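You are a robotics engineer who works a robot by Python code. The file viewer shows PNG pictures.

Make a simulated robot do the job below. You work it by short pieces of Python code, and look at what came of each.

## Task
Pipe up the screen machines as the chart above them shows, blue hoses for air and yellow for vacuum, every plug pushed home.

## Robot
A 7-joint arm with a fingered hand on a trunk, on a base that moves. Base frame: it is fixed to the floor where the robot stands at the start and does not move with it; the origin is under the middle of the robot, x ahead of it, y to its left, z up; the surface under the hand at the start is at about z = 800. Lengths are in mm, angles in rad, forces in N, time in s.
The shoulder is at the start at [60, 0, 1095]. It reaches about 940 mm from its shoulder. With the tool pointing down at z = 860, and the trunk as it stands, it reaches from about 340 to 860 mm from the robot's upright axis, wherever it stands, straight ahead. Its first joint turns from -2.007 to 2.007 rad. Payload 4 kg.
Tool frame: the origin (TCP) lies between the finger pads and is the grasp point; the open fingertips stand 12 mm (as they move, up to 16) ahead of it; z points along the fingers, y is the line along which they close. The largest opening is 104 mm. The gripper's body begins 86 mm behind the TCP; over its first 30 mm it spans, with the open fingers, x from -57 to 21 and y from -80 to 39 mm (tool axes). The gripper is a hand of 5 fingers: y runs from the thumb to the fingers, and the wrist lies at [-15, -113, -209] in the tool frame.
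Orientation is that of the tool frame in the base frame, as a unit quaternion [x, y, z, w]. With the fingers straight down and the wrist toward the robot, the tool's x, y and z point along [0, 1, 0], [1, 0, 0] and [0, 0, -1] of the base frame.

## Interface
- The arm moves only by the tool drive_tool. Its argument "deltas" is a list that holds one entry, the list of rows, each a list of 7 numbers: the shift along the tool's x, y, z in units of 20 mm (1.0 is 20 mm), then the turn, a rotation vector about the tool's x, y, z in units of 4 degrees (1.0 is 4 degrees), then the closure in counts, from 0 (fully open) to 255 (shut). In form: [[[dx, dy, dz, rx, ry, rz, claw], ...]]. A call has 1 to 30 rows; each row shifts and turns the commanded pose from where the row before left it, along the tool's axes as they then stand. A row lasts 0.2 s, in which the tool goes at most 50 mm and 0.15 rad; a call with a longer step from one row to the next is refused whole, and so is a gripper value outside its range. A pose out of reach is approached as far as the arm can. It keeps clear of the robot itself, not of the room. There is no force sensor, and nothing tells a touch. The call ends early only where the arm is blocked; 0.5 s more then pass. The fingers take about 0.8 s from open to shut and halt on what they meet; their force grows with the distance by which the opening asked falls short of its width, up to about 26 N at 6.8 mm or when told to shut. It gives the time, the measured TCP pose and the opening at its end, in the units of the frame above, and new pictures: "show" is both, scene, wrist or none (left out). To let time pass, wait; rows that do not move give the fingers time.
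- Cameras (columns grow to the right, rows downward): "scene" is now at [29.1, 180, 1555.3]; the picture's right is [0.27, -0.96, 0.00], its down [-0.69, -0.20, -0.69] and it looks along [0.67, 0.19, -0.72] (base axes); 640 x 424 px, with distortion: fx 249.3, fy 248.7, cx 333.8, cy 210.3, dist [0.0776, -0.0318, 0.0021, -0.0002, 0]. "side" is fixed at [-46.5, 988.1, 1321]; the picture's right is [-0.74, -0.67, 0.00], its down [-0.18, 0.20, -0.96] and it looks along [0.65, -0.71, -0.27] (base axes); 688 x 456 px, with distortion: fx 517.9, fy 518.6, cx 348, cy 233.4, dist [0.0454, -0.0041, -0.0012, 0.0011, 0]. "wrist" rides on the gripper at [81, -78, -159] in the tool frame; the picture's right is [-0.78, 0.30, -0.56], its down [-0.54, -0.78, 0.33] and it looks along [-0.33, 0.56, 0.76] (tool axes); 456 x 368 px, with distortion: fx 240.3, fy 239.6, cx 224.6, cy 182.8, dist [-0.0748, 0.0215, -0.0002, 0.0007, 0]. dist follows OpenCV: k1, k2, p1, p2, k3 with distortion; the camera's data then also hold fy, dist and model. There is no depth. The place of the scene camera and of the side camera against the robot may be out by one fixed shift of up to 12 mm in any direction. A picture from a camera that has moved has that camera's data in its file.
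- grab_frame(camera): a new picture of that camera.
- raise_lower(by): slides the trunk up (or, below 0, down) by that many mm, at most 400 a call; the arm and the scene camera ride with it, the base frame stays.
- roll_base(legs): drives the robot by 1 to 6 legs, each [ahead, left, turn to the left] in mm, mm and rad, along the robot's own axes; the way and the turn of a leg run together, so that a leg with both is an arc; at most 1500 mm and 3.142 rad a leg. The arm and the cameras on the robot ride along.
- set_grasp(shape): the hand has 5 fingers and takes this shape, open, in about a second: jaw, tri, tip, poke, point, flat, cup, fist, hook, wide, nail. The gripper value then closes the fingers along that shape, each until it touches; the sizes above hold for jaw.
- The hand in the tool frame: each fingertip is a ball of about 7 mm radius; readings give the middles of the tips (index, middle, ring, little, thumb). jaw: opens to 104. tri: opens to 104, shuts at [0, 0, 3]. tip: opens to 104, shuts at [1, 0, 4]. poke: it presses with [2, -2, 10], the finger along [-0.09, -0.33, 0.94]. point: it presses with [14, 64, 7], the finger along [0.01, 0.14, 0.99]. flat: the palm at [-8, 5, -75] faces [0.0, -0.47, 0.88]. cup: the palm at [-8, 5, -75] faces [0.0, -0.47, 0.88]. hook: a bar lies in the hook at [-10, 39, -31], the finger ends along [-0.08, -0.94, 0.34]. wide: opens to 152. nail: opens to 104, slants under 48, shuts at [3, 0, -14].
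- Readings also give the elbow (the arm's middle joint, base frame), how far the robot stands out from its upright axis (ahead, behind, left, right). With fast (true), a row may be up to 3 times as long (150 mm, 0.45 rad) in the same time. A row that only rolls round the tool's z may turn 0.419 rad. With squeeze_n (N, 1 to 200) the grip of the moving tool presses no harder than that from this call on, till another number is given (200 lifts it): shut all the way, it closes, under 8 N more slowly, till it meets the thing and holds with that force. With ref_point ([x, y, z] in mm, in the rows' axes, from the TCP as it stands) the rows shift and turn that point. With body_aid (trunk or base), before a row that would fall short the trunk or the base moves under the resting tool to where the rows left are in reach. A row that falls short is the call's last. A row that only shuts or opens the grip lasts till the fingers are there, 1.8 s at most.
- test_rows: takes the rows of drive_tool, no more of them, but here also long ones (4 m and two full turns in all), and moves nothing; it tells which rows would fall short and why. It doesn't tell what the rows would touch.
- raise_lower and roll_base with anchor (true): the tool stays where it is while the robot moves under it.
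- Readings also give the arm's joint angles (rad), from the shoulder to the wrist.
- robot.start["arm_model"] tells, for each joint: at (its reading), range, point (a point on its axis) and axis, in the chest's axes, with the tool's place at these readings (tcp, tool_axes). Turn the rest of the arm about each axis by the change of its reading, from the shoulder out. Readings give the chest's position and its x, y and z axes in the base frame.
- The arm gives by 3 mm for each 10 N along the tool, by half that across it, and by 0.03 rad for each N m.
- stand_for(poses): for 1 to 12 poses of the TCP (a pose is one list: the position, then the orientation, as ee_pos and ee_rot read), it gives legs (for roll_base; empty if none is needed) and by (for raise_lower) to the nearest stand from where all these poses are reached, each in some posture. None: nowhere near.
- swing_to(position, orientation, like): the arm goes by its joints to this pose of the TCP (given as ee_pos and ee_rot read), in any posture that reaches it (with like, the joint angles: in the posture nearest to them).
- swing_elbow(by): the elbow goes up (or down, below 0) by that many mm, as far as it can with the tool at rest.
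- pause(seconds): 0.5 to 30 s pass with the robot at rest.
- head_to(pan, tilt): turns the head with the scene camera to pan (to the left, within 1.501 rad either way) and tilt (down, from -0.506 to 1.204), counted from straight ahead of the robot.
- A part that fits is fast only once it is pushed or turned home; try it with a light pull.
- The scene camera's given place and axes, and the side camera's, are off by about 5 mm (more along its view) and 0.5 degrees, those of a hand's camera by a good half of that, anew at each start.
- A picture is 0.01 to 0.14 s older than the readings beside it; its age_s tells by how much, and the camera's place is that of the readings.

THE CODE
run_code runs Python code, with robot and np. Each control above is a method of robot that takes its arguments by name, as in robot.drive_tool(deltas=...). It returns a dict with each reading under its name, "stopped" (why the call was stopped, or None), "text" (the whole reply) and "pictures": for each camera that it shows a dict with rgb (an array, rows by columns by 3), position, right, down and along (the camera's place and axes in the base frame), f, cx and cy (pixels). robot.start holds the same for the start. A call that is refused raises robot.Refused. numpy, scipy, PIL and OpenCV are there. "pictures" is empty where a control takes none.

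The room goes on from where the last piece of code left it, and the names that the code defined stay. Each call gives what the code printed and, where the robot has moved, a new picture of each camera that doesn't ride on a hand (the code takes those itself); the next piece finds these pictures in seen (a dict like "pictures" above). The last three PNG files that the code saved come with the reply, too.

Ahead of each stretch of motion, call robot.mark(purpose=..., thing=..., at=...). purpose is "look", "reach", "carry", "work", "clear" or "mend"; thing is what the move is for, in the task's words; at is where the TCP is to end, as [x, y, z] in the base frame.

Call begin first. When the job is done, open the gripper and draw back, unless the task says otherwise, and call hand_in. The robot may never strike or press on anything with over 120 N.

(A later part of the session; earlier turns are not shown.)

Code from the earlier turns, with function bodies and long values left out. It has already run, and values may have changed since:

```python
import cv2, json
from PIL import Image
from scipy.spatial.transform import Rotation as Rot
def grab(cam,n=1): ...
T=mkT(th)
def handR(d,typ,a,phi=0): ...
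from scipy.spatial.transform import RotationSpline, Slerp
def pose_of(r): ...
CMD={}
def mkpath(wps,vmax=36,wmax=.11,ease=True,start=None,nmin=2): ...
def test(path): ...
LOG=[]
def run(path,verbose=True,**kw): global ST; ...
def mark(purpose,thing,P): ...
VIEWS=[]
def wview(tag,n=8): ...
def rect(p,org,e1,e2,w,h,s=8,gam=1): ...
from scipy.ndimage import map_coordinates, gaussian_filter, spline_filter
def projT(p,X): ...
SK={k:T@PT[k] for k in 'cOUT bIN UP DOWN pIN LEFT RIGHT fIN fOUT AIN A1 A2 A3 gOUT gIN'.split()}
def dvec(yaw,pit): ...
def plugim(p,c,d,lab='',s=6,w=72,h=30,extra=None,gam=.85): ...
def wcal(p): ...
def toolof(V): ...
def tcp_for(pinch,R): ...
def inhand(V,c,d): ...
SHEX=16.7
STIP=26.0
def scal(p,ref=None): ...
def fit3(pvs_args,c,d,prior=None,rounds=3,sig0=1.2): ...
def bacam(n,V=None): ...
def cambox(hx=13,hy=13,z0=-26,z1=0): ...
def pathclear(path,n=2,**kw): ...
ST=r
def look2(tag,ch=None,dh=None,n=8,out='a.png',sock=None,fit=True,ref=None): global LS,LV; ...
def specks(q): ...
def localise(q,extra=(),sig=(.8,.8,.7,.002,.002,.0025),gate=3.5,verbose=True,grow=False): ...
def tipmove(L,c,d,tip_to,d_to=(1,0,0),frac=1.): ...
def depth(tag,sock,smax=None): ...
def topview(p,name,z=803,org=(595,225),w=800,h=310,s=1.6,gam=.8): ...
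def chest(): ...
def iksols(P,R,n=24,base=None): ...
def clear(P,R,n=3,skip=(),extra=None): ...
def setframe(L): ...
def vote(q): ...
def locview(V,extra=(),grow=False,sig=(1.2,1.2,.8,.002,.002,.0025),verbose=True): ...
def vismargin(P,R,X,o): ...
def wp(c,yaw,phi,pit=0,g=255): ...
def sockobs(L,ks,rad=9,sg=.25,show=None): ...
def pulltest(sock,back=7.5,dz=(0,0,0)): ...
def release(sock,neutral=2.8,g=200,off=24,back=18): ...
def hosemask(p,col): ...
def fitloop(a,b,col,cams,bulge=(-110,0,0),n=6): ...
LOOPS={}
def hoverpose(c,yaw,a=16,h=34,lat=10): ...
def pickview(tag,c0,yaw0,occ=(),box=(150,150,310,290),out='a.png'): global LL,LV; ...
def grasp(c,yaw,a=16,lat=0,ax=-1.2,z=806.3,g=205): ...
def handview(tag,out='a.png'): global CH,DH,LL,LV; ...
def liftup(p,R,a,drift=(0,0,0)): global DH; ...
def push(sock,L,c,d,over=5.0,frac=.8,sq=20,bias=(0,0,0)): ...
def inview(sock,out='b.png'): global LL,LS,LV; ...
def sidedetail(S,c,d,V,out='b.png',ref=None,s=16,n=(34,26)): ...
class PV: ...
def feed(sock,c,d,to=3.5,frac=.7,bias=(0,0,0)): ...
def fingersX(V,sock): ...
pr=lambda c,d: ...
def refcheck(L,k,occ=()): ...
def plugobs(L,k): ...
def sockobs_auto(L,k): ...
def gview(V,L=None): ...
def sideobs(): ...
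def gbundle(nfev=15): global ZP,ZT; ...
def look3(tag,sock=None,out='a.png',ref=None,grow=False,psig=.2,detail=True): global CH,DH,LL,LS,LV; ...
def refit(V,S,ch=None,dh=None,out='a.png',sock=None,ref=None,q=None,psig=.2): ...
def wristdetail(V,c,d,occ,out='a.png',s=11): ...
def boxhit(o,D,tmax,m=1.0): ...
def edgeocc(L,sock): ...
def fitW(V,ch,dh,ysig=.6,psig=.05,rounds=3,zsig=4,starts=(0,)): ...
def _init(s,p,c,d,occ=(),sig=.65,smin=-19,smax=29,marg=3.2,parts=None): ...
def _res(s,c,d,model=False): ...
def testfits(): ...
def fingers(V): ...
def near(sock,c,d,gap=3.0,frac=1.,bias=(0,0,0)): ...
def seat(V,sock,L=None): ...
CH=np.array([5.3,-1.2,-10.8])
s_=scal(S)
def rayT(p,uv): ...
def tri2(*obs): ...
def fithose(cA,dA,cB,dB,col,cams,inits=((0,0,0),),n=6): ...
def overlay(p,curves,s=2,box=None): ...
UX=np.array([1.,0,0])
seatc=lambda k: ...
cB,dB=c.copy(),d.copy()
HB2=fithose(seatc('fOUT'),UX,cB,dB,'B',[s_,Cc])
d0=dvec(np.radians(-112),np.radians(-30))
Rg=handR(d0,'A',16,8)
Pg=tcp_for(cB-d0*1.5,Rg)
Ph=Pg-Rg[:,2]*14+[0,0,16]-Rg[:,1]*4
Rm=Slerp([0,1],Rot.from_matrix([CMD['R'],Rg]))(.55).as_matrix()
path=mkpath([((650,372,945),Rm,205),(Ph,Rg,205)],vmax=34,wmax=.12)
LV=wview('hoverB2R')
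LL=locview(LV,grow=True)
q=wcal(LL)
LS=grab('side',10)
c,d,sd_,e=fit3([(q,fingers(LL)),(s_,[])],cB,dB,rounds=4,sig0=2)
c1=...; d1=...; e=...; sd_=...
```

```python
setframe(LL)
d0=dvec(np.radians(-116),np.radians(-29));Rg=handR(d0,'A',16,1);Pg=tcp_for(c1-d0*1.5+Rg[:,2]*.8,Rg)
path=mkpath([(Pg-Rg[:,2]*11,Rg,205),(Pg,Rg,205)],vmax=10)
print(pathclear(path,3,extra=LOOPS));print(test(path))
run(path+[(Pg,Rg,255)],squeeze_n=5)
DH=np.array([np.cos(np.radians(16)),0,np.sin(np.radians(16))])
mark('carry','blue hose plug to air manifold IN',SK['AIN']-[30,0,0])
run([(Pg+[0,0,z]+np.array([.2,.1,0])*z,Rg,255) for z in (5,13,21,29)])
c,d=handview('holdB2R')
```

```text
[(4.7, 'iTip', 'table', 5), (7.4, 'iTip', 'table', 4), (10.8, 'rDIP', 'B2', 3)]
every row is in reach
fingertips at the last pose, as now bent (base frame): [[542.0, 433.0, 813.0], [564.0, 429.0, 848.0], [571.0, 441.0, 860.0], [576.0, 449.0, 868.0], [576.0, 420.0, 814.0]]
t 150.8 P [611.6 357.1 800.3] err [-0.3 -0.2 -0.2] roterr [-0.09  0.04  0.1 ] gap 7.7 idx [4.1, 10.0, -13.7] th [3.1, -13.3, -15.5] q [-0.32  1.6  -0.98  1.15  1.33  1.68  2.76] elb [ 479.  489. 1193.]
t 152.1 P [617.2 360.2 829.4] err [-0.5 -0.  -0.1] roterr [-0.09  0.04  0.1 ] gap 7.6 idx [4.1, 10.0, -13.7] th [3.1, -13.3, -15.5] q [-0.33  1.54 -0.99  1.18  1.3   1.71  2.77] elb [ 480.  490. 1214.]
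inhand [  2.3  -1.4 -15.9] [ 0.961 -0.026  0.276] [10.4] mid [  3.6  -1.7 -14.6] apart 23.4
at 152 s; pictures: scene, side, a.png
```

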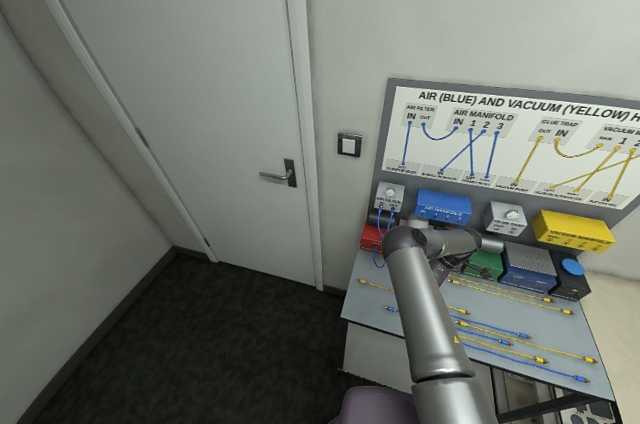

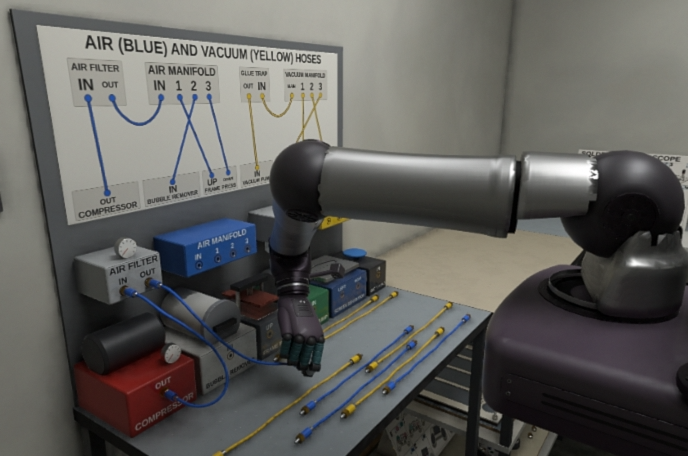

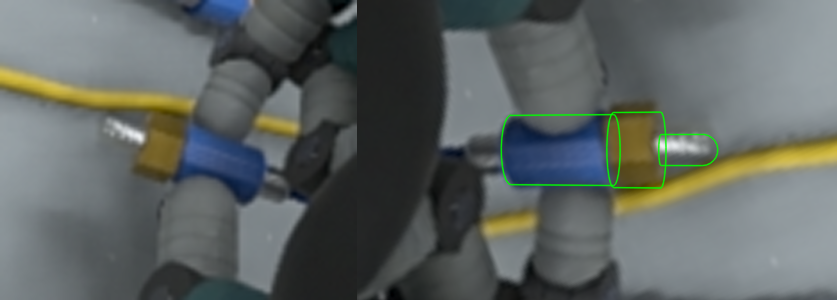

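```python
LOOPS.pop('B2',None)
sk=SK['AIN']
W=[wp((632,345,935),-84,14,-12),wp((690,378,1005),-36,42,0),wp(sk-[60,6,0],-6,60),wp(sk-[STIP+15,0,0],0,62)]
path=mkpath(W,vmax=26,wmax=.10);print(len(path),pathclear(path,3,extra=LOOPS));t=test(path);print(t)
if t.startswith('every'):
    run(path,squeeze_n=13);c,d=look3('AIN_15','AIN')
```

```text
25 [(30.4, 'thIP', 'AM', 24), (33.5, 'iDIP', 'cyl', 23), (36.1, 'iDIP', 'cyl', 22)]
every row is in reach
fingertips at the last pose, as now bent (base frame): [[701.0, 502.0, 1004.0], [681.0, 472.0, 1033.0], [664.0, 471.0, 1037.0], [652.0, 467.0, 1039.0], [699.0, 512.0, 1024.0]]
t 157.7 P [ 759.5  426.8 1007.4] err [-0.8 -1.3  0.9] roterr [ 0.27  0.24 -0.28] gap 5.6 idx [4.4, 9.3, -14.7] th [2.8, -11.7, -14.9] q [-0.41  1.15 -0.97  1.36  1.46  1.27  0.96] elb [ 438.  503. 1349.]
ref fIN [-0.46  0.2 ]
ref fOUT [-0.31  0.83]
loc AIN_15 specks 4 matched 4 shift [-0.   -0.12 -0.09] [0.01 0.01 0.03] rms px 0.23
   offset [ 1.19 -0.33  0.06]
wrist inhand [  1.4  -1.2 -14.3] [ 0.96  -0.035  0.278] tip [-16.1  -0.6  -1.2] yaw,pit [0.  0.1]
both inhand [  1.9  -1.1 -15.1] [ 0.97  -0.032  0.239] tip [-15.8  -2.4  -0.4] yaw,pit [-2.1  1. ]
sd [0.09 0.15 0.15 0.01 0.01] [8.2, 2.8] tips apart 21.1 mid [  3.6  -1.2 -14.8]
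at 158 s; pictures: scene, side, a.png, b.png
```

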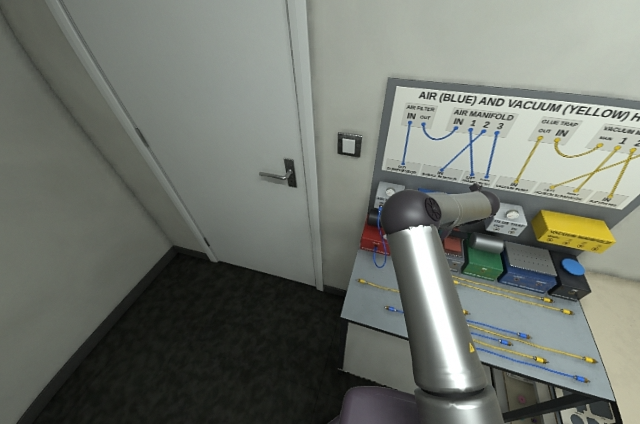

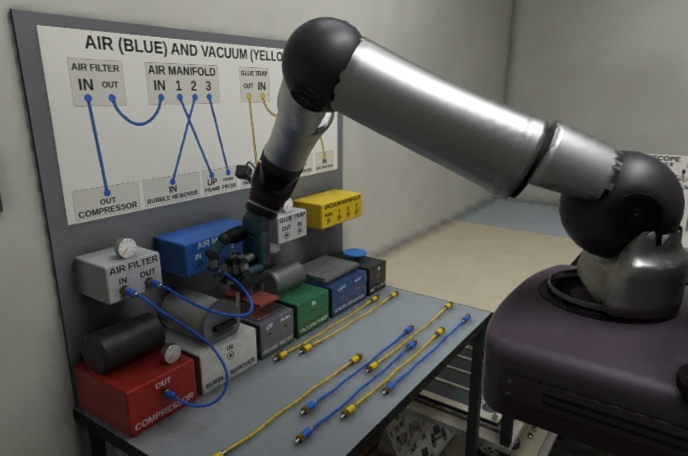

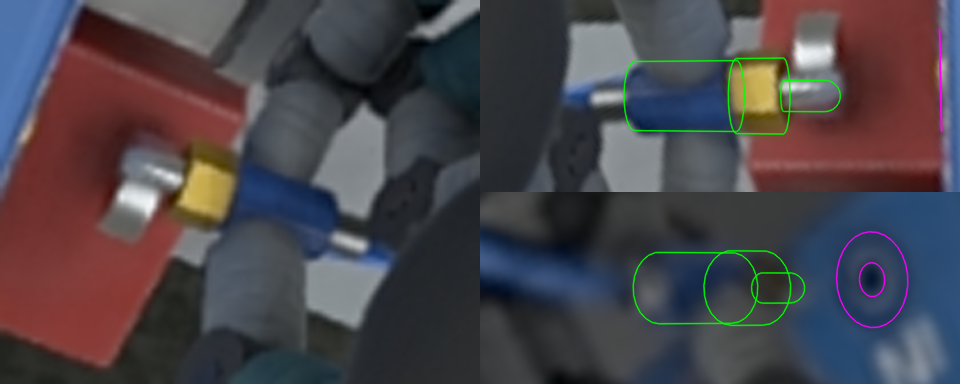

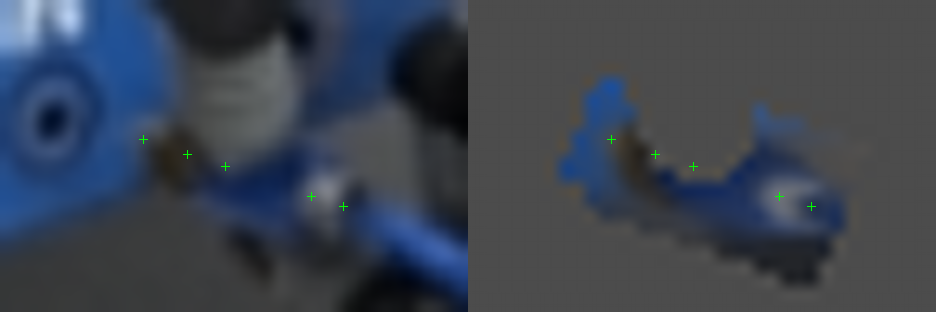

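```python
mark('work','push the blue plug home in air manifold IN',SK['AIN']-[14,-12,8])
near('AIN',c,d,gap=3,frac=.7,bias=(0,-.5,-.5));c,d=look3('AIN_3','AIN')
```

```text
[(17.4, 'thIP', 'AM', 3), (19.5, 'thIP', 'AM', 2)]
t 158.8 P [ 772.1  428.  1006.2] err [-0.6 -1.4 -0.5] roterr [-0.09  0.07 -0.29] gap 5.7 idx [4.4, 9.3, -14.7] th [5.2, -12.1, -15.5] q [-0.39  1.18 -0.98  1.28  1.45  1.31  0.99] elb [ 445.  498. 1337.]
loc AIN_3 specks 4 matched 4 shift [ 0.08 -0.02  0.  ] [-0.01 -0.   -0.03] rms px 0.07
   offset [-0.89 -2.55  0.01]
wrist inhand [  3.2  -1.3 -16.4] [0.969 0.072 0.234] tip [-2.5 -2.3 -2. ] yaw,pit [-3.7 -4.5]
both inhand [  2.2  -0.3 -14.6] [0.967 0.081 0.242] tip [-3.1 -1.  -4.1] yaw,pit [-3.5 -5.2]
sd [0.09 0.17 0.2  0.01 0.01] [5.6, 2.5] tips apart 21.4 mid [  4.8  -1.4 -15.1]
at 159 s; pictures: scene, side, a.png, b.png
```

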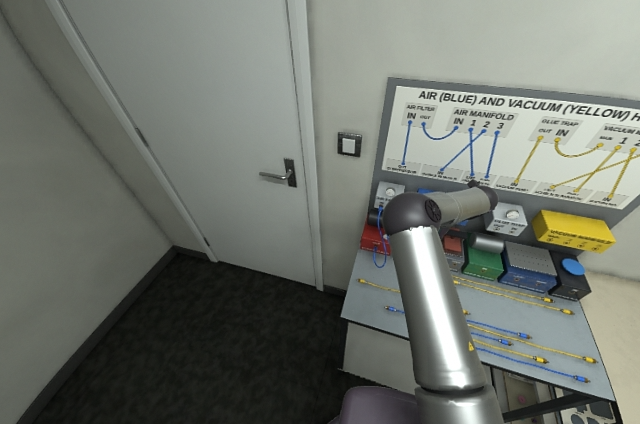

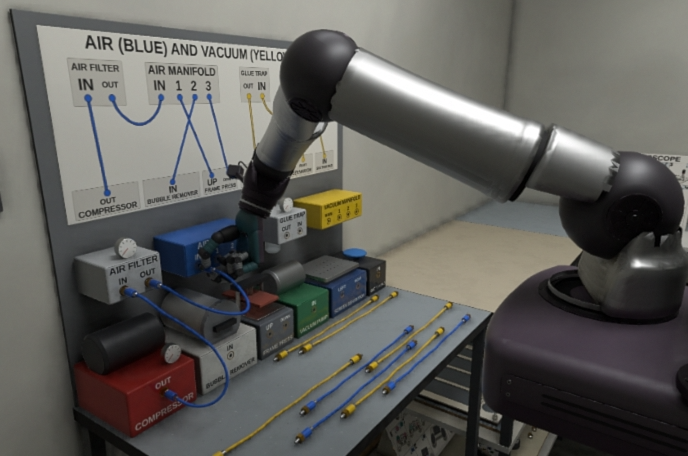

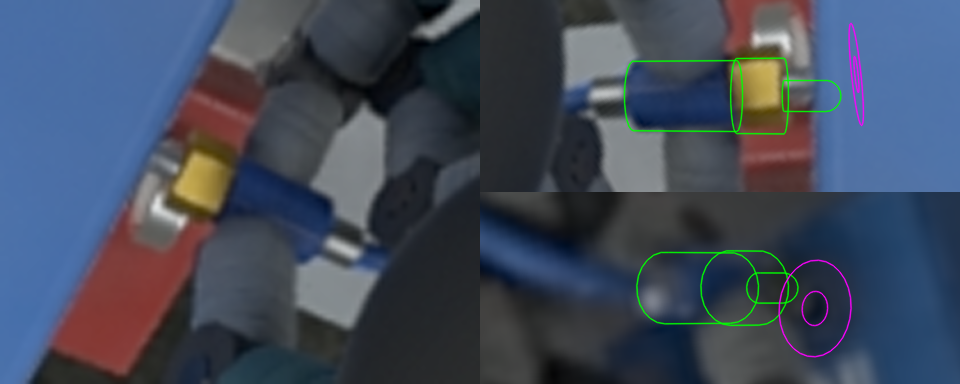

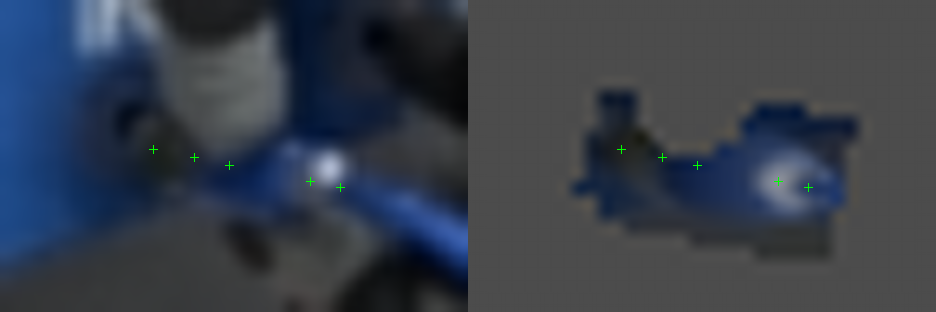

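```python
V2=wview('AIN_3b',12);S2=grab('side',16)
V1=VIEWS[-3]
print(V1['tag'],[v['tag'] for v in VIEWS[-4:]])
f=lambda V_:cv2.resize((255*(np.clip(V_['rgbf'][185:255,180:265],0,255)/255)**.65).astype(np.uint8),None,fx=7,fy=7,interpolation=cv2.INTER_CUBIC)
Image.fromarray(np.hstack([f(V1),f(V2)])).save('a.png')
g=lambda S_:cv2.resize((255*(np.clip(S_['rgbf'][235:325,150:280],0,255)/255)**.6).astype(np.uint8),None,fx=8,fy=8,interpolation=cv2.INTER_CUBIC)
Image.fromarray(g(S2)).save('b.png')
Image.fromarray(cv2.resize(V2['rgb'],None,fx=2,fy=2,interpolation=cv2.INTER_CUBIC)).save('c.png')
print(ST['fingertips'],V1['st']['fingertips'])
```

```text
AIN_15 ['holdB2R', 'AIN_15', 'AIN_3', 'AIN_3b']
[[4.4, 9.3, -14.7], [-9.4, -2.5, -58.4], [-26.1, -4.3, -64.8], [-36.8, -6.1, -69.9], [5.2, -12.1, -15.5]] [[4.4, 9.3, -14.7], [-9.4, -2.5, -58.4], [-26.1, -4.3, -64.8], [-36.8, -6.1, -69.9], [2.8, -11.7, -14.9]]
at 159 s; pictures: a.png, b.png, c.png
```

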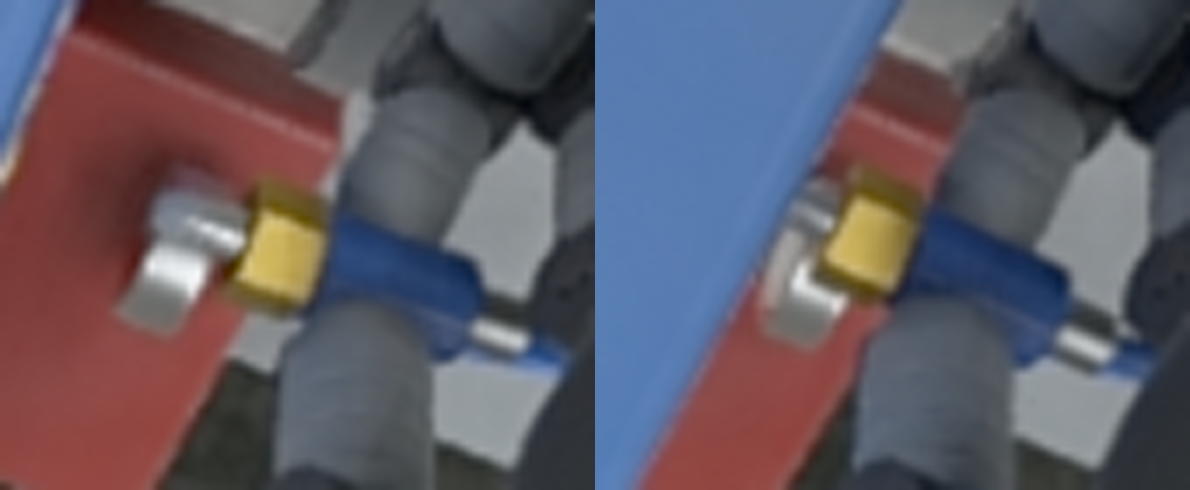

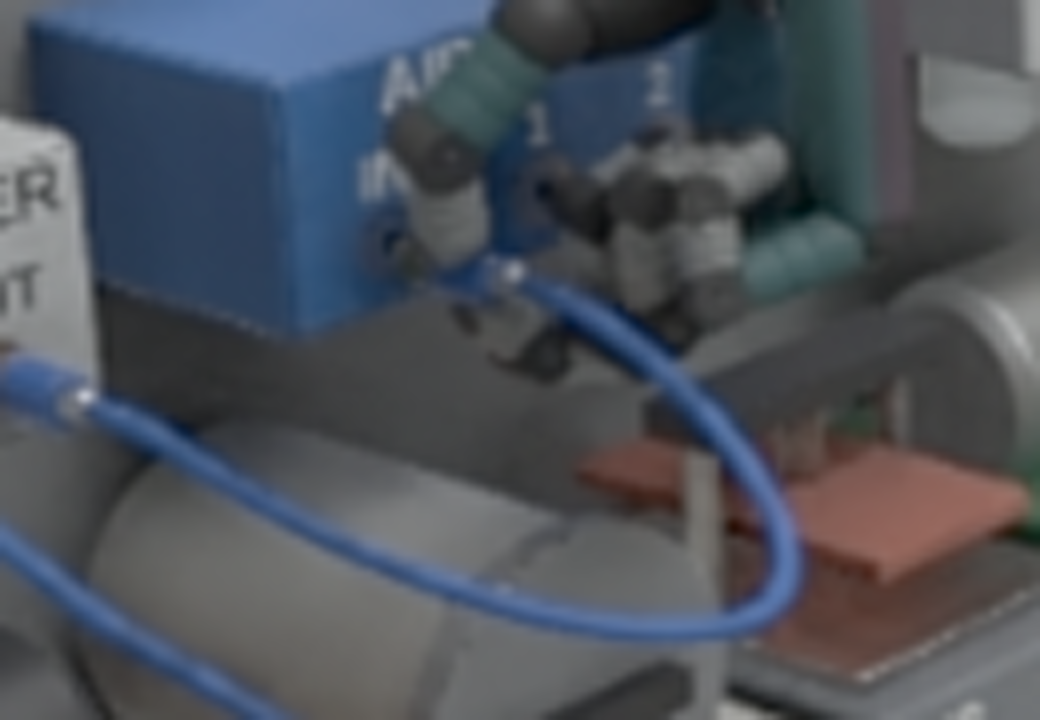

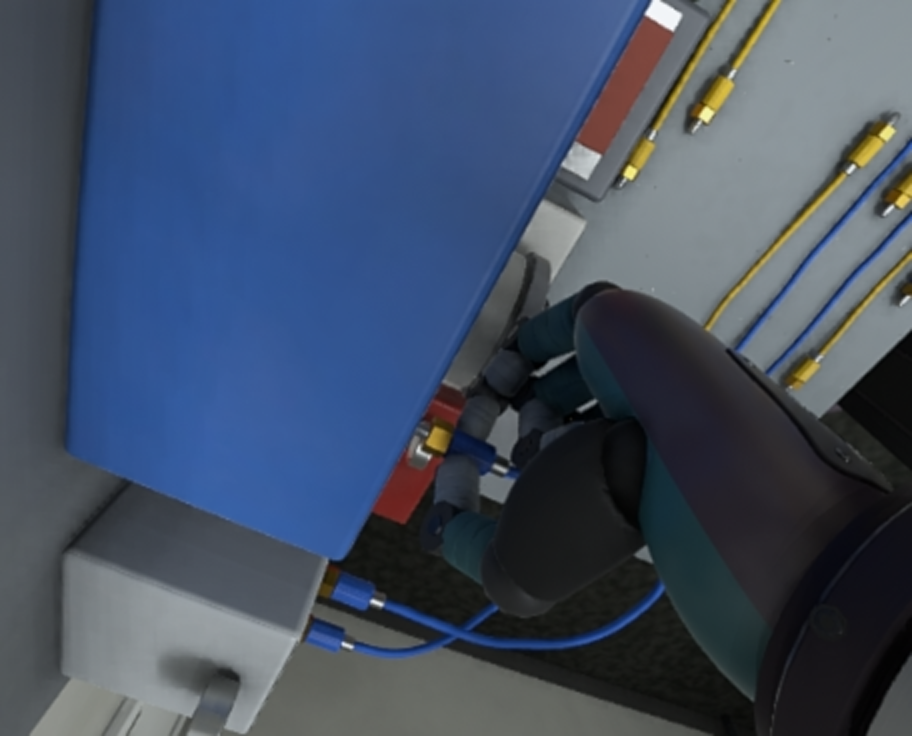

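```python
La=locview(V1,verbose=True);Lb=locview(V2,verbose=True)
ims=[]
for L_ in (La,Lb):
    ims.append(np.vstack([refcheck(L_,k,occ=[(seatc(k)+[16,0,0],seatc(k)+[30,0,0],7)]) for k in ('fOUT','fIN')]))
Image.fromarray(np.hstack(ims)).save('a.png')
# box top edges projected on z=1059
def edgepts(L_,p0,p1,nrm,z=1059,half=6,n=12):
    q=wcal(L_);g=L_['rgbf'];out=[]
    for t in np.linspace(0,1,n):
        P=np.array(p0)*(1-t)+np.array(p1)*t;s=np.linspace(-half,half,61)
        X=np.c_[P[0]+s*nrm[0],P[1]+s*nrm[1],np.full(61,z)];uv=projT(q,X)
        if uv.min()<3 or uv[:,0].max()>452 or uv[:,1].max()>364: continue
        b=map_coordinates(g[...,2]-g[...,0],[uv[:,1],uv[:,0]],order=1);gr=np.abs(np.gradient(b));i=gr.argmax();w=gr[max(i-4,0):i+5]
        out.append((round(float(P[1] if nrm[0] else P[0])),round(float((s[max(i-4,0):i+5]*w).sum()/w.sum()+(P[0] if nrm[0] else P[1])),2)))
    return out
for L_ in (La,Lb):
    print(L_['tag'],np.round(T@wcal(L_)['position'],1))
    print(' front',edgepts(L_,(800,300),(800,430),(1,0),n=7));print(' left',edgepts(L_,(806,441),(870,441),(0,1),n=5))
```

```text
loc AIN_15 specks 4 matched 4 shift [0.24 0.16 0.54] [-0.02  0.01  0.03] rms px 0.19
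   offset [ 1.37 -0.07  0.54]
loc AIN_3b specks 4 matched 4 shift [ 0.04 -0.07 -0.11] [-0.   -0.01 -0.03] rms px 0.07
   offset [-0.85 -2.59  0.06]
AIN_15 fOUT du -0.09 de2 -0.77 ang 0.6 at face -0.6 e2 [ 0.   -0.56 -0.83]
AIN_15 fIN du 0.22 de2 -0.32 ang 0.4 at face -0.21 e2 [ 0.   -0.48 -0.87]
AIN_3b fOUT du -0.85 de2 -0.81 ang 1.4 at face -0.4 e2 [ 0.   -0.56 -0.83]
AIN_3b fIN du -0.74 de2 -0.54 ang 0.5 at face -0.39 e2 [ 0.   -0.49 -0.87]
AIN_15 [ 799.1  306.9 1155.7]
 front [(300, 799.64), (322, 800.01), (343, 799.98), (365, 799.63), (387, 799.74), (408, 799.44), (430, 799.8)]
 left [(806, 441.59), (822, 441.77), (838, 441.42), (854, 441.77), (870, 441.77)]
AIN_3b [ 815.   310.  1155.3]
 front [(300, 799.52), (322, 799.68), (343, 799.62), (365, 799.6), (387, 799.6), (408, 799.57), (430, 799.41)]
 left [(806, 441.06), (822, 441.4), (838, 441.39), (854, 441.4), (870, 441.42)]
at 159 s; pictures: a.png
```

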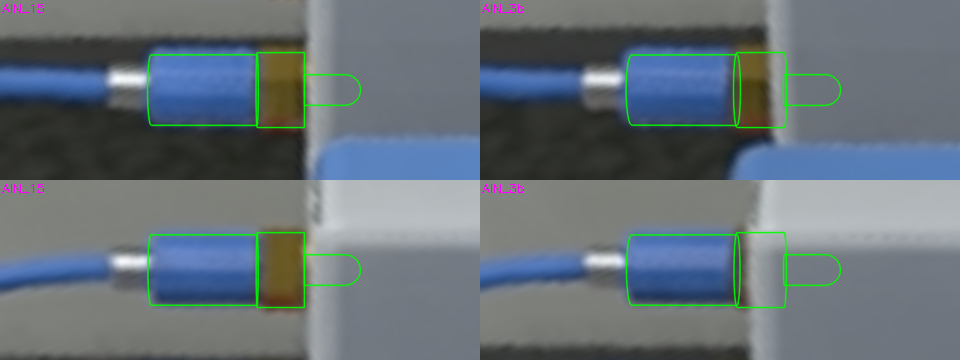

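```python
P1,R1=tipmove(LL,c,d,SK['AIN']-[3,0,0]+[0,-.2,-.2],frac=1.0)
print(np.round(P1-CMD['P'],1))
path=mkpath([(P1,R1,255)],vmax=3,wmax=.04,ease=False);print(len(path),pathclear(path));run(path);c,d=look3('AIN_3c','AIN')
```

```text
[-0.2 -0.7  1.7]
3 [(16.3, 'iDIP', 'AM', 2), (17.3, 'iDIP', 'AM', 1)]
t 160.6 P [ 772.2  428.3 1007.3] err [-0.3 -0.4 -1.1] roterr [-0.1   0.1  -0.01] gap 5.7 idx [4.4, 9.3, -14.7] th [3.9, -12.2, -14.8] q [-0.38  1.16 -0.96  1.32  1.49  1.26  0.85] elb [ 445.  494. 1344.]
loc AIN_3c specks 4 matched 4 shift [0.09 0.09 0.25] [-0.01  0.01  0.01] rms px 0.1
   offset [ 1.05 -0.31  0.34]
wrist inhand [  3.2  -1.1 -17.3] [0.971 0.001 0.241] tip [-1.7 -1.1  3. ] yaw,pit [2.3 3.9]
both inhand [  1.8   0.1 -14.8] [0.967 0.018 0.255] tip [-2.3  0.9  0. ] yaw,pit [2.6 2.7]
sd [0.1  0.2  0.2  0.01 0.01] [8.6, 2.3] tips apart 21.5 mid [  4.2  -1.4 -14.8]
at 161 s; pictures: scene, side, a.png, b.png
```

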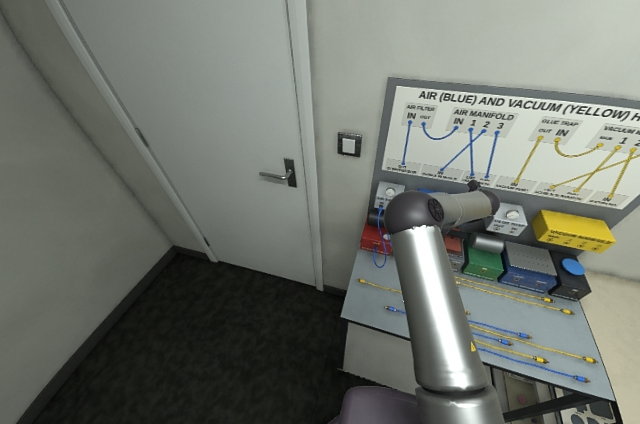

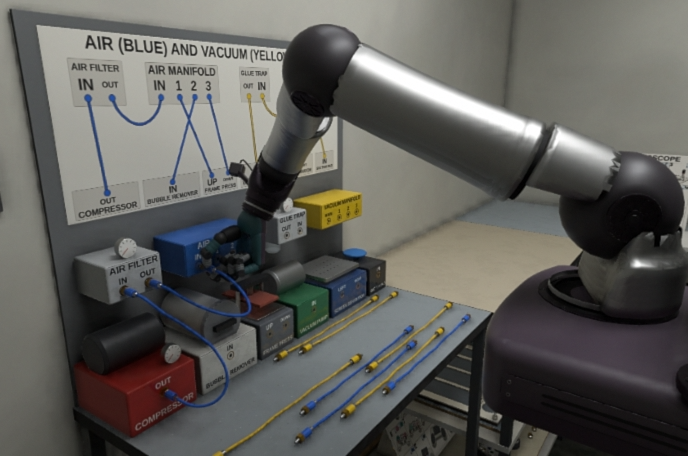

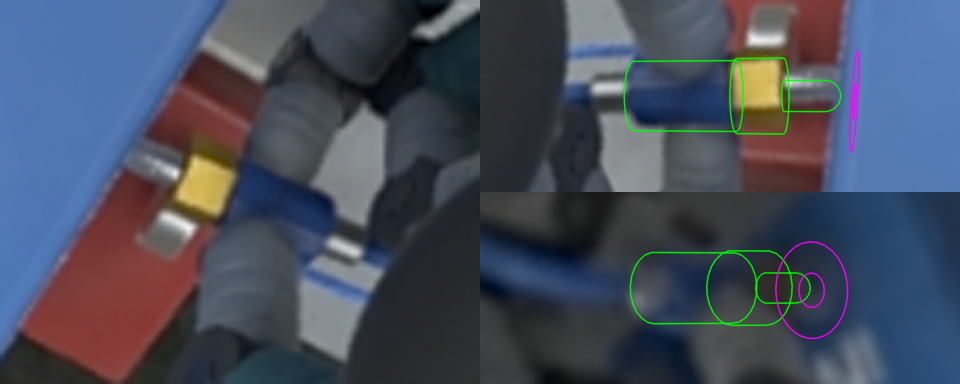

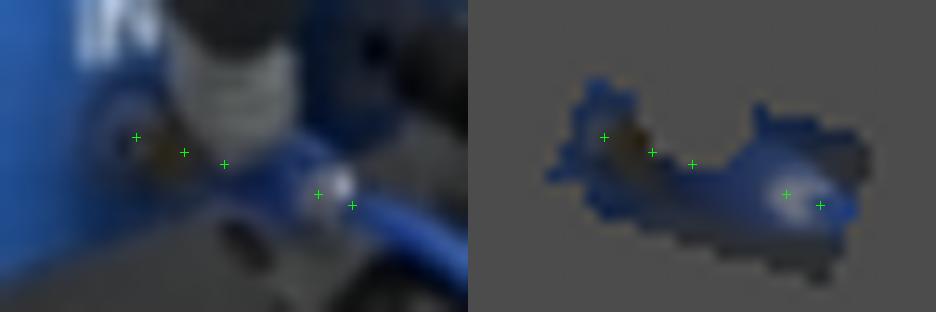

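```python
def axisview(p,sock,s=14,w=50,h=24,gam=.7,u0=-20,lab=True):
    """rectified picture round the socket's axis: x along the axis, ticks in mm; returns image and the across direction (down in the picture)"""
    o=SK[sock]+[u0,0,0];v=o-T@p['position'];v/=np.linalg.norm(v);e2=np.cross(v,UX);sn=np.linalg.norm(e2);e2/=sn;e1=np.cross(e2,v)
    im=rect(p,o,e1,e2,w,h,s,gam).copy()
    def px(X):
        X=np.atleast_2d(X);oc=T@p['position'];t=((o-oc)@v)/((X-oc)@v);Y=oc+(X-oc)*t[:,None]-o
        return np.c_[(Y@e1+w/2)*s-.5,(Y@e2+h/2)*s-.5]
    for off,col in((0,(255,0,255)),(2.55,(0,255,0)),(-2.55,(0,255,0))):
        for t in np.arange(-44,1,2.):
            a=px(SK[sock]+[t,0,0]+e2*off)[0];cv2.circle(im,(int(round(a[0])),int(round(a[1]))),1 if t else 3,col,-1)
    for off in (6.2,-6.2):
        for t in np.arange(-44,-8,2.):
            a=px(SK[sock]+[t,0,0]+e2*off)[0];cv2.circle(im,(int(round(a[0])),int(round(a[1]))),1,(0,255,255),-1)
    cv2.putText(im,'down=%s %dpx/mm'%(np.round(e2,2)[1:],s),(2,12),0,.45,(255,0,255),1)
    return im
Image.fromarray(np.vstack([axisview(wcal(LL),'AIN',s=16,w=54),axisview(scal(LS),'AIN',s=16,w=54,gam=.55)])).save('a.png')
```

```text
at 161 s; pictures: a.png
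```

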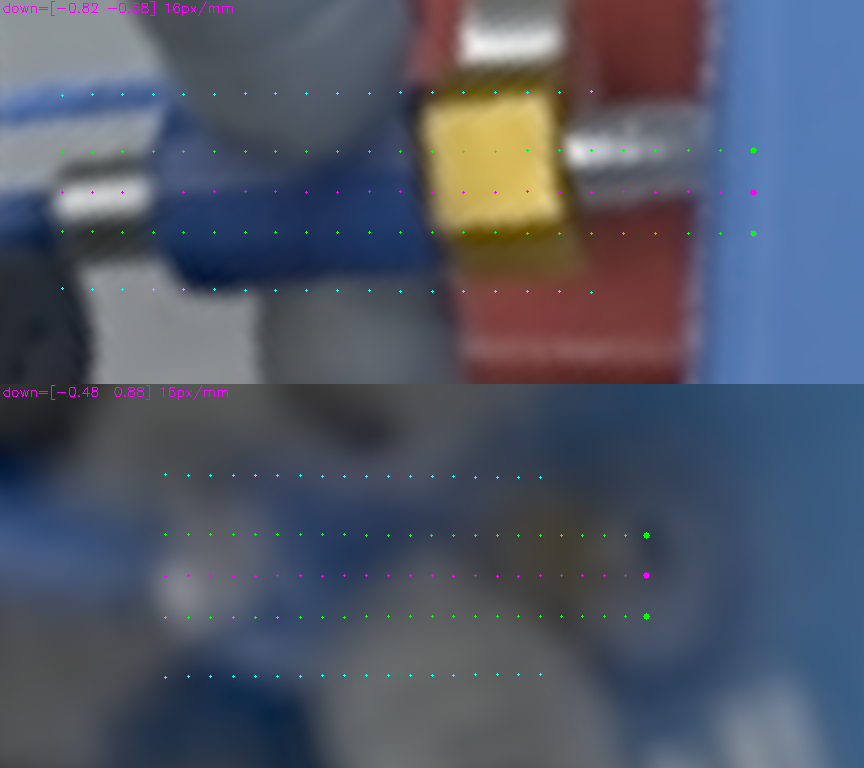

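```python
for t,(p,r,g),st in LOG[-48:]:
    ft=np.array(st['fingertips']);P,R=pose_of(st)
    print(t,int(g),np.round(p),'err',np.round(P-p,1),'i',ft[0],'t',ft[4],'dx',round(ft[4,0]-ft[0,0],1))
```

```text
29.1 255 [644. 251. 829.] err [ 0.8 -0.4 -0.4] i [  4.2   6.6 -12. ] t [  3.2 -15.4 -14.3] dx -1.0
30.4 255 [644. 276. 841.] err [-0.6 -0.7 -1.1] i [  5.4   6.2 -12.6] t [  2.1 -14.1 -13.8] dx -3.3
33.8 255 [675. 527. 843.] err [ 1.9  0.9 -0.5] i [  3.7   6.1 -12.3] t [  3.9 -13.5 -13.9] dx 0.2
42.6 255 [699. 545. 839.] err [-0.1 -0.4  1.5] i [  5.2   6.3 -11.8] t [  3.9 -13.5 -13.9] dx -1.3
51.4 255 [714. 546. 840.] err [-2.1 -1.  -0.4] i [  6.6   6.3 -11.4] t [  3.8 -13.9 -16. ] dx -2.8
56.5 255 [720. 545. 840.] err [-2.7 -0.4 -0.8] i [  4.    6.7 -11.2] t [  1.9 -13.4 -15.6] dx -2.1
61.5 255 [725. 546. 840.] err [-4.2  0.5 -0.4] i [  3.7   6.1 -11.9] t [  3.  -14.  -14.9] dx -0.7
63.7 255 [727. 546. 840.] err [-4.2  0.1 -0.6] i [  3.7   6.1 -11.9] t [  2.4 -14.2 -15.2] dx -1.3
69.9 255 [718. 546. 840.] err [2.4 0.4 0.2] i [  3.7   6.1 -11.9] t [  3.6 -14.4 -13.7] dx -0.1
75.9 197 [721. 546. 840.] err [ 1.  -0.6  0.9] i [  1.8  20.9 -14.5] t [  1.8 -20.3 -14.9] dx 0.0
78.1 197 [676. 521. 915.] err [ 1.5 -1.5 -0.1] i [  1.8  20.9 -14.5] t [  1.6 -18.8 -15.3] dx -0.2
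82.4 197 [632. 265. 827.] err [0.2 0.3 3.1] i [  1.8  20.9 -14.5] t [  1.6 -18.8 -15.3] dx -0.2
85.2 205 [649. 268. 792.] err [-0.2  3.6  0.6] i [  3.2  18.  -14.5] t [  1.1 -18.1 -15.8] dx -2.1
87.6 255 [647. 271. 792.] err [1.5 1.2 1.3] i [  2.7  11.4 -14.8] t [  3.4 -12.3 -15.5] dx 0.7
89.0 255 [640. 269. 821.] err [0.9 2.1 0.8] i [  3.4  10.9 -14.1] t [  3.4 -12.3 -15.5] dx 0.0
93.3 255 [ 732.  574. 1009.] err [-1.4  3.2  2.1] i [  3.4   9.3 -14.5] t [  3.7 -11.  -16.3] dx 0.3
95.0 255 [ 772.  569. 1008.] err [-0.8  2.8  0.1] i [  3.4   9.3 -14.5] t [  3.7 -11.  -16.3] dx 0.3
96.8 255 [ 791.  570. 1010.] err [-4.8  2.4  0.3] i [  2.9   9.8 -14. ] t [  2.1 -10.1 -15.7] dx -0.8
97.8 255 [ 784.  570. 1009.] err [2.  2.5 1.2] i [  2.9   9.8 -14. ] t [  3.3  -9.2 -15.4] dx 0.4
99.3 200 [ 787.  570. 1009.] err [-1.1  4.4  0.6] i [  2.5  19.2 -14. ] t [  2.6 -19.2 -14.7] dx 0.1
102.1 200 [ 703.  478. 1037.] err [0.5 1.6 0.4] i [  2.5  19.2 -14. ] t [  2.6 -19.2 -14.7] dx 0.1
105.2 205 [620. 367. 827.] err [-1.1 -0.8  1.3] i [  3.   18.1 -13.4] t [  2.6 -19.2 -14.7] dx -0.4
107.8 255 [631. 366. 792.] err [-0.7 -1.9  1. ] i [  4.7   9.1 -13.7] t [  2.8 -13.6 -16.3] dx -1.9
109.1 255 [631. 370. 821.] err [-0.4 -1.4  0.8] i [  4.5   8.7 -13. ] t [  2.6 -13.2 -15.4] dx -1.9
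114.0 255 [ 756.  526. 1008.] err [-1.4  0.5  1.7] i [  4.    7.3 -12.9] t [  2.6 -13.2 -15.4] dx -1.4
117.4 255 [ 787.  526. 1006.] err [-7.1 -1.  -2.3] i [  4.    7.3 -12.9] t [ -3.1 -10.9 -16. ] dx -7.1
119.5 255 [ 765.  526. 1006.] err [-0.3 -1.9  2.8] i [  4.    7.3 -12.9] t [  2.4 -13.1 -15.2] dx -1.6
121.0 255 [ 772.  527. 1006.] err [-1.3 -1.1  2.1] i [  4.    7.3 -12.9] t [  0.6 -11.9 -16.5] dx -3.4
122.9 255 [ 779.  526. 1006.] err [-0.7 -0.1  2.2] i [  4.    7.3 -12.9] t [ -3.  -12.  -15.4] dx -7.0
124.2 255 [ 769.  526. 1006.] err [ 1.1 -1.3  1.4] i [  4.    7.3 -12.9] t [ -1.  -12.6 -15. ] dx -5.0
125.5 255 [ 773.  525. 1005.] err [ 1.2 -0.5  2.6] i [  4.    7.3 -12.9] t [ -1.1 -12.  -16.3] dx -5.1
127.0 255 [ 778.  527. 1004.] err [-0.8 -1.   1. ] i [  4.    7.3 -12.9] t [ -0.8 -12.9 -15.1] dx -4.8
128.1 255 [ 783.  527. 1005.] err [-1.3 -1.2  0.7] i [  4.    7.3 -12.9] t [ -2.  -11.1 -16.6] dx -6.0
129.9 255 [ 794.  527. 1005.] err [-7.8 -0.4 -0.9] i [  4.    7.3 -12.9] t [ -4.9 -11.  -17.1] dx -8.9
130.9 255 [ 785.  528. 1006.] err [ 0.3 -1.5  2.6] i [  4.2   7.7 -11.8] t [ -2.3 -11.5 -15.1] dx -6.5
132.5 212 [ 785.  527. 1008.] err [-1.   0.8  1.1] i [  3.5  16.9 -13.1] t [  2.2 -17.2 -15.5] dx -1.3
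134.2 212 [ 776.  526. 1008.] err [ 0.  -0.1  0.3] i [  3.5  16.9 -13.1] t [  2.2 -17.2 -15.5] dx -1.3
136.1 255 [ 776.  529. 1006.] err [-0.4 -1.5  1.7] i [  4.6   8.7 -13.7] t [  3.2 -12.6 -16.2] dx -1.4
137.7 255 [ 786.  530. 1007.] err [-2.8 -0.9  1.4] i [  3.8   8.5 -13.8] t [  1.  -12.9 -15.9] dx -2.8
139.5 255 [ 780.  530. 1007.] err [-0.1 -1.1 -0.4] i [  3.8   8.5 -13.8] t [  4.8 -11.9 -16.1] dx 1.0
141.9 200 [ 782.  530. 1007.] err [-0.6 -0.7  1.9] i [  2.1  19.1 -13.9] t [  2.7 -18.3 -14.9] dx 0.6
144.0 200 [ 708.  433. 1023.] err [ 0.8 -1.1  1.2] i [  2.1  19.1 -13.9] t [  2.7 -18.3 -14.9] dx 0.6
147.9 205 [612. 356. 834.] err [ 0.4 -0.4  1.5] i [  1.7  18.2 -14.3] t [  2.3 -18.  -15.5] dx 0.6
150.8 255 [612. 357. 800.] err [-0.3 -0.2 -0.2] i [  4.1  10.  -13.7] t [  3.1 -13.3 -15.5] dx -1.0
152.1 255 [618. 360. 829.] err [-0.5 -0.  -0.1] i [  4.1  10.  -13.7] t [  3.1 -13.3 -15.5] dx -1.0
157.7 255 [ 760.  428. 1007.] err [-0.8 -1.3  0.9] i [  4.4   9.3 -14.7] t [  2.8 -11.7 -14.9] dx -1.6
158.8 255 [ 773.  429. 1007.] err [-0.6 -1.4 -0.5] i [  4.4   9.3 -14.7] t [  5.2 -12.1 -15.5] dx 0.8
160.6 255 [ 772.  429. 1008.] err [-0.3 -0.4 -1.1] i [  4.4   9.3 -14.7] t [  3.9 -12.2 -14.8] dx -0.5
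at 161 s; pictures: none, as the robot has not moved
```

```python
AVS,AVW,AVH,AVU=16,54,24,-20
def avplane(p,sock,pts,row=0):
    o=SK[sock]+[AVU,0,0];oc=T@p['position'];v=o-oc;v/=np.linalg.norm(v);e2=np.cross(v,UX);e2/=np.linalg.norm(e2);e1=np.cross(e2,v)
    X=[o+e1*((x+.5)/AVS-AVW/2)+e2*((y-row*AVH*AVS+.5)/AVS-AVH/2) for x,y in pts]
    n=np.cross(X[0]-oc,X[1]-oc);n/=np.linalg.norm(n);return n,n@oc
def fitplane(p,c,d):
    oc=T@p['position'];n=np.cross(c-oc,d);n/=np.linalg.norm(n);return n,n@oc
def eye(sock,c,d,w=None,s=None,du=0):
    """plug axis from points read off the two rectified pictures (None: keep the fit's line in that picture)"""
    global CH,DH
    q,s_=wcal(LL),scal(LS)
    n1,k1=avplane(q,sock,w) if w else fitplane(q,c,d);n2,k2=avplane(s_,sock,s,1) if s else fitplane(s_,c,d)
    d2=np.cross(n1,n2);d2/=np.linalg.norm(d2)*np.sign(d2[0]);c2=np.linalg.solve([n1,n2,UX],[k1,k2,c[0]+du])
    CH,DH=inhand(LL,c2,d2)
    print('eye tip',np.round(c2+d2*STIP-SK[sock],1),'yaw,pit',np.round(np.degrees([np.arctan2(d2[1],d2[0]),np.arcsin(d2[2])]),1),'inhand',np.round(CH,1),np.round(DH,3))
    return c2,d2
def look4(tag,sock,**kw):
    c,d=look3(tag,sock,out='c.png',detail=False,**kw)
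    ims=[]
    for p,gm in((wcal(LL),.7),(scal(LS),.55)):
        im=axisview(p,sock,s=AVS,w=AVW,h=AVH,gam=gm,u0=AVU)
        o=SK[sock]+[AVU,0,0];oc=T@p['position'];v=o-oc;v/=np.linalg.norm(v);e2=np.cross(v,UX);e2/=np.linalg.norm(e2);e1=np.cross(e2,v)
        for t in(-12,0,SHEX,STIP):
            X=c+d*t;Y=oc+(X-oc)*((o-oc)@v)/((X-oc)@v)-o;cv2.drawMarker(im,(int((Y@e1+AVW/2)*AVS),int((Y@e2+AVH/2)*AVS)),(255,60,0),cv2.MARKER_TILTED_CROSS,9,1)
        ims.append(im)
    Image.fromarray(np.vstack(ims)).save('a.png')
    print('real err',np.round(toolof(LL)[0]-CMD['P'],1))
    return c,d
c,d=eye('AIN',c,d,w=((100,209),(640,155)))
P1,R1=tipmove(LL,c,d,SK['AIN']-[2.2,0,0]+[0,-.2,-.2],frac=1.0);print(np.round(P1-CMD['P'],1))
path=mkpath([(P1,R1,255)],vmax=3,wmax=.04,ease=False);run(path);c,d=look4('AIN_3d','AIN')
```

```text
eye tip [-2.4  2.6  1. ] yaw,pit [4.2 3.6] inhand [  1.8  -0.9 -14.2] [ 0.962 -0.011  0.273]
[ 0.5 -1.   0.3]
t 162.1 P [ 772.1  427.  1008.2] err [-0.9 -0.6 -0.5] roterr [-0.   -0.1   0.23] gap 5.7 idx [4.4, 9.3, -14.7] th [3.9, -12.2, -14.8] q [-0.39  1.16 -0.96  1.31  1.46  1.27  0.96] elb [ 445.  497. 1344.]
loc AIN_3d specks 5 matched 5 shift [0.22 0.21 0.45] [-0.02  0.01  0.02] rms px 0.16
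   offset [ 1.52 -0.17  0.63]
wrist inhand [  1.9  -1.2 -15.6] [0.955 0.108 0.275] tip [-3.1 -1.3 -1.8] yaw,pit [-2.7 -5.8]
both inhand [  2.   -1.  -15.1] [0.973 0.081 0.215] tip [-2.9 -2.2 -0.8] yaw,pit [-5.2 -2.7]
sd [0.1  0.18 0.21 0.01 0.02] [7.9, 3.0] tips apart 21.5 mid [  4.2  -1.4 -14.8]
real err [-0.4  0.1 -1. ]
at 162 s; pictures: scene, side, c.png, a.png
```

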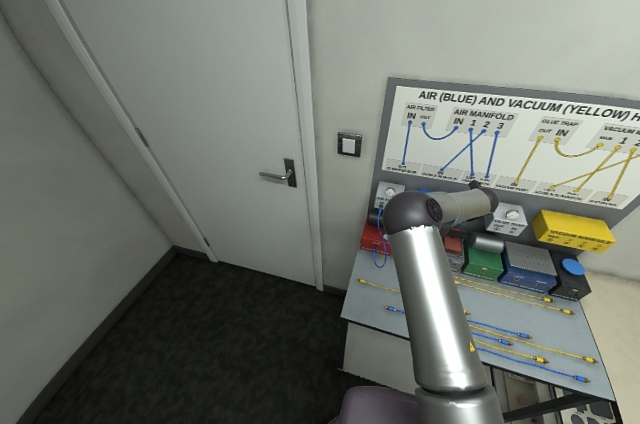

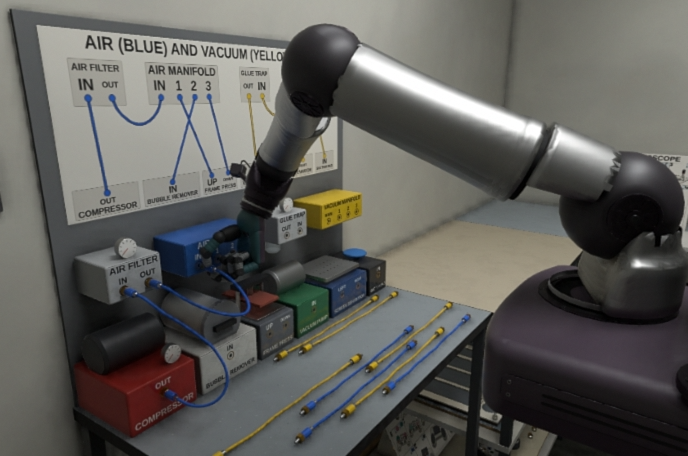

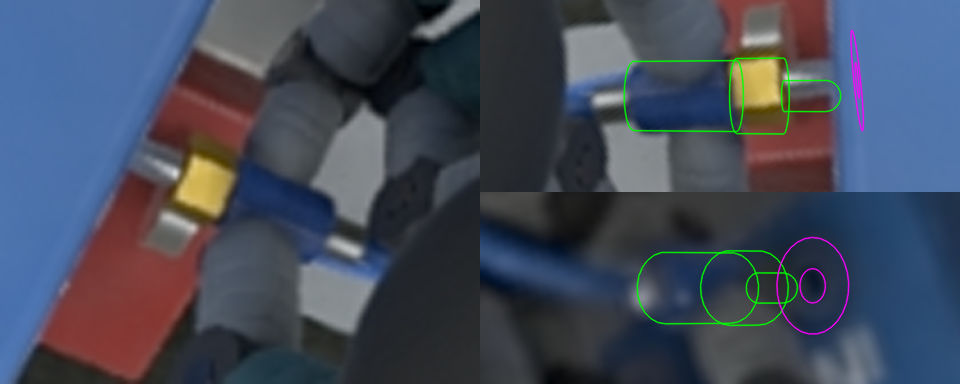

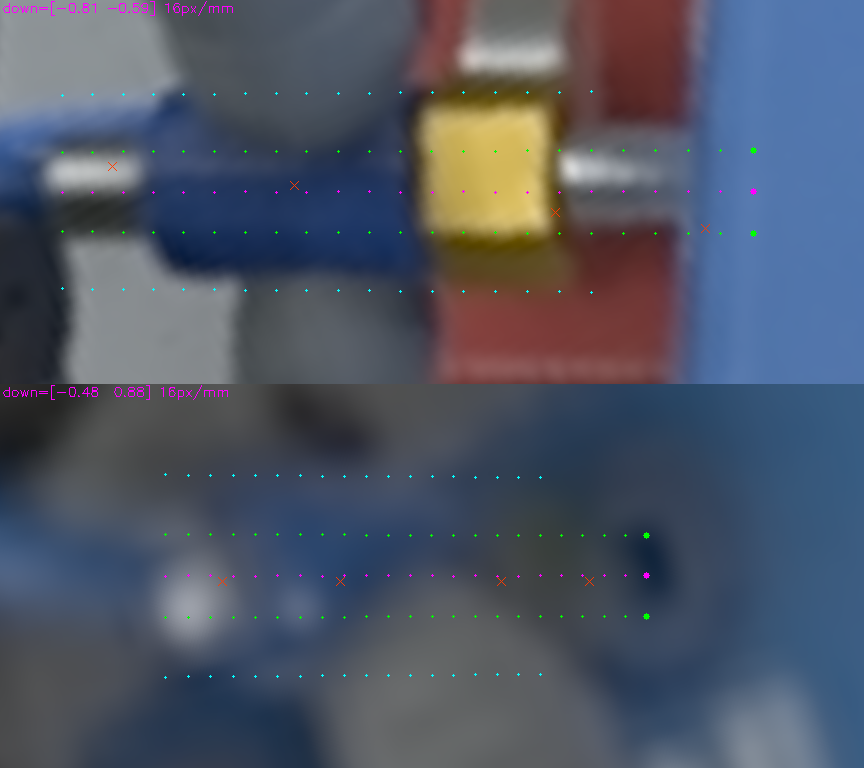

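```python
def feed2(lat,dist,step=1.4,**kw):
    P1=CMD['P']+np.array([0,lat[0],lat[1]]);R1=CMD['R'];n=int(np.ceil(dist/step))
    run([(P1,R1,255)]+[(P1+[t,0,0],R1,255) for t in np.linspace(0,dist,n+1)[1:]],**kw)
def look5(tag,sock,side=True):
    global LV,LS,LL
    LV=wview(tag,8);LS=grab('side',10);LV['S']=LS;LL=locview(LV,verbose=True)
    Image.fromarray(np.vstack([axisview(p,sock,s=AVS,w=AVW,h=AVH,gam=gm,u0=AVU) for p,gm in((wcal(LL),.7),(scal(LS),.55))])).save('a.png')
    P,R=toolof(LL);print('real err',np.round(P-CMD['P'],1),'tip by in-hand',np.round(P+R@(CH+DH*STIP)-SK[sock],1))
c,d=eye('AIN',c,d,w=((100,184),(640,175)))
feed2((-.9,-1.0),7.0);look5('AIN_f','AIN')
```

```text
eye tip [-2.7  0.7  0.8] yaw,pit [0.8 0.5] inhand [  2.   -1.2 -15. ] [ 0.96  -0.017  0.279]
t 163.7 P [ 777.   425.5 1006.5] err [-2.9 -1.2 -1.2] roterr [-0.09 -0.12  0.06] gap 5.8 idx [4.4, 9.3, -14.7] th [2.8, -11.5, -14.9] q [-0.38  1.17 -0.96  1.29  1.46  1.27  0.98] elb [ 448.  496. 1336.]
loc AIN_f specks 4 matched 4 shift [-0.02  0.    0.03] [0.   0.   0.01] rms px 0.07
   offset [ 0.4  -1.71  0.22]
real err [-2.2 -1.2 -0.2] tip by in-hand [ 2.4 -1.6  0.5]
at 164 s; pictures: scene, side, a.png
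```

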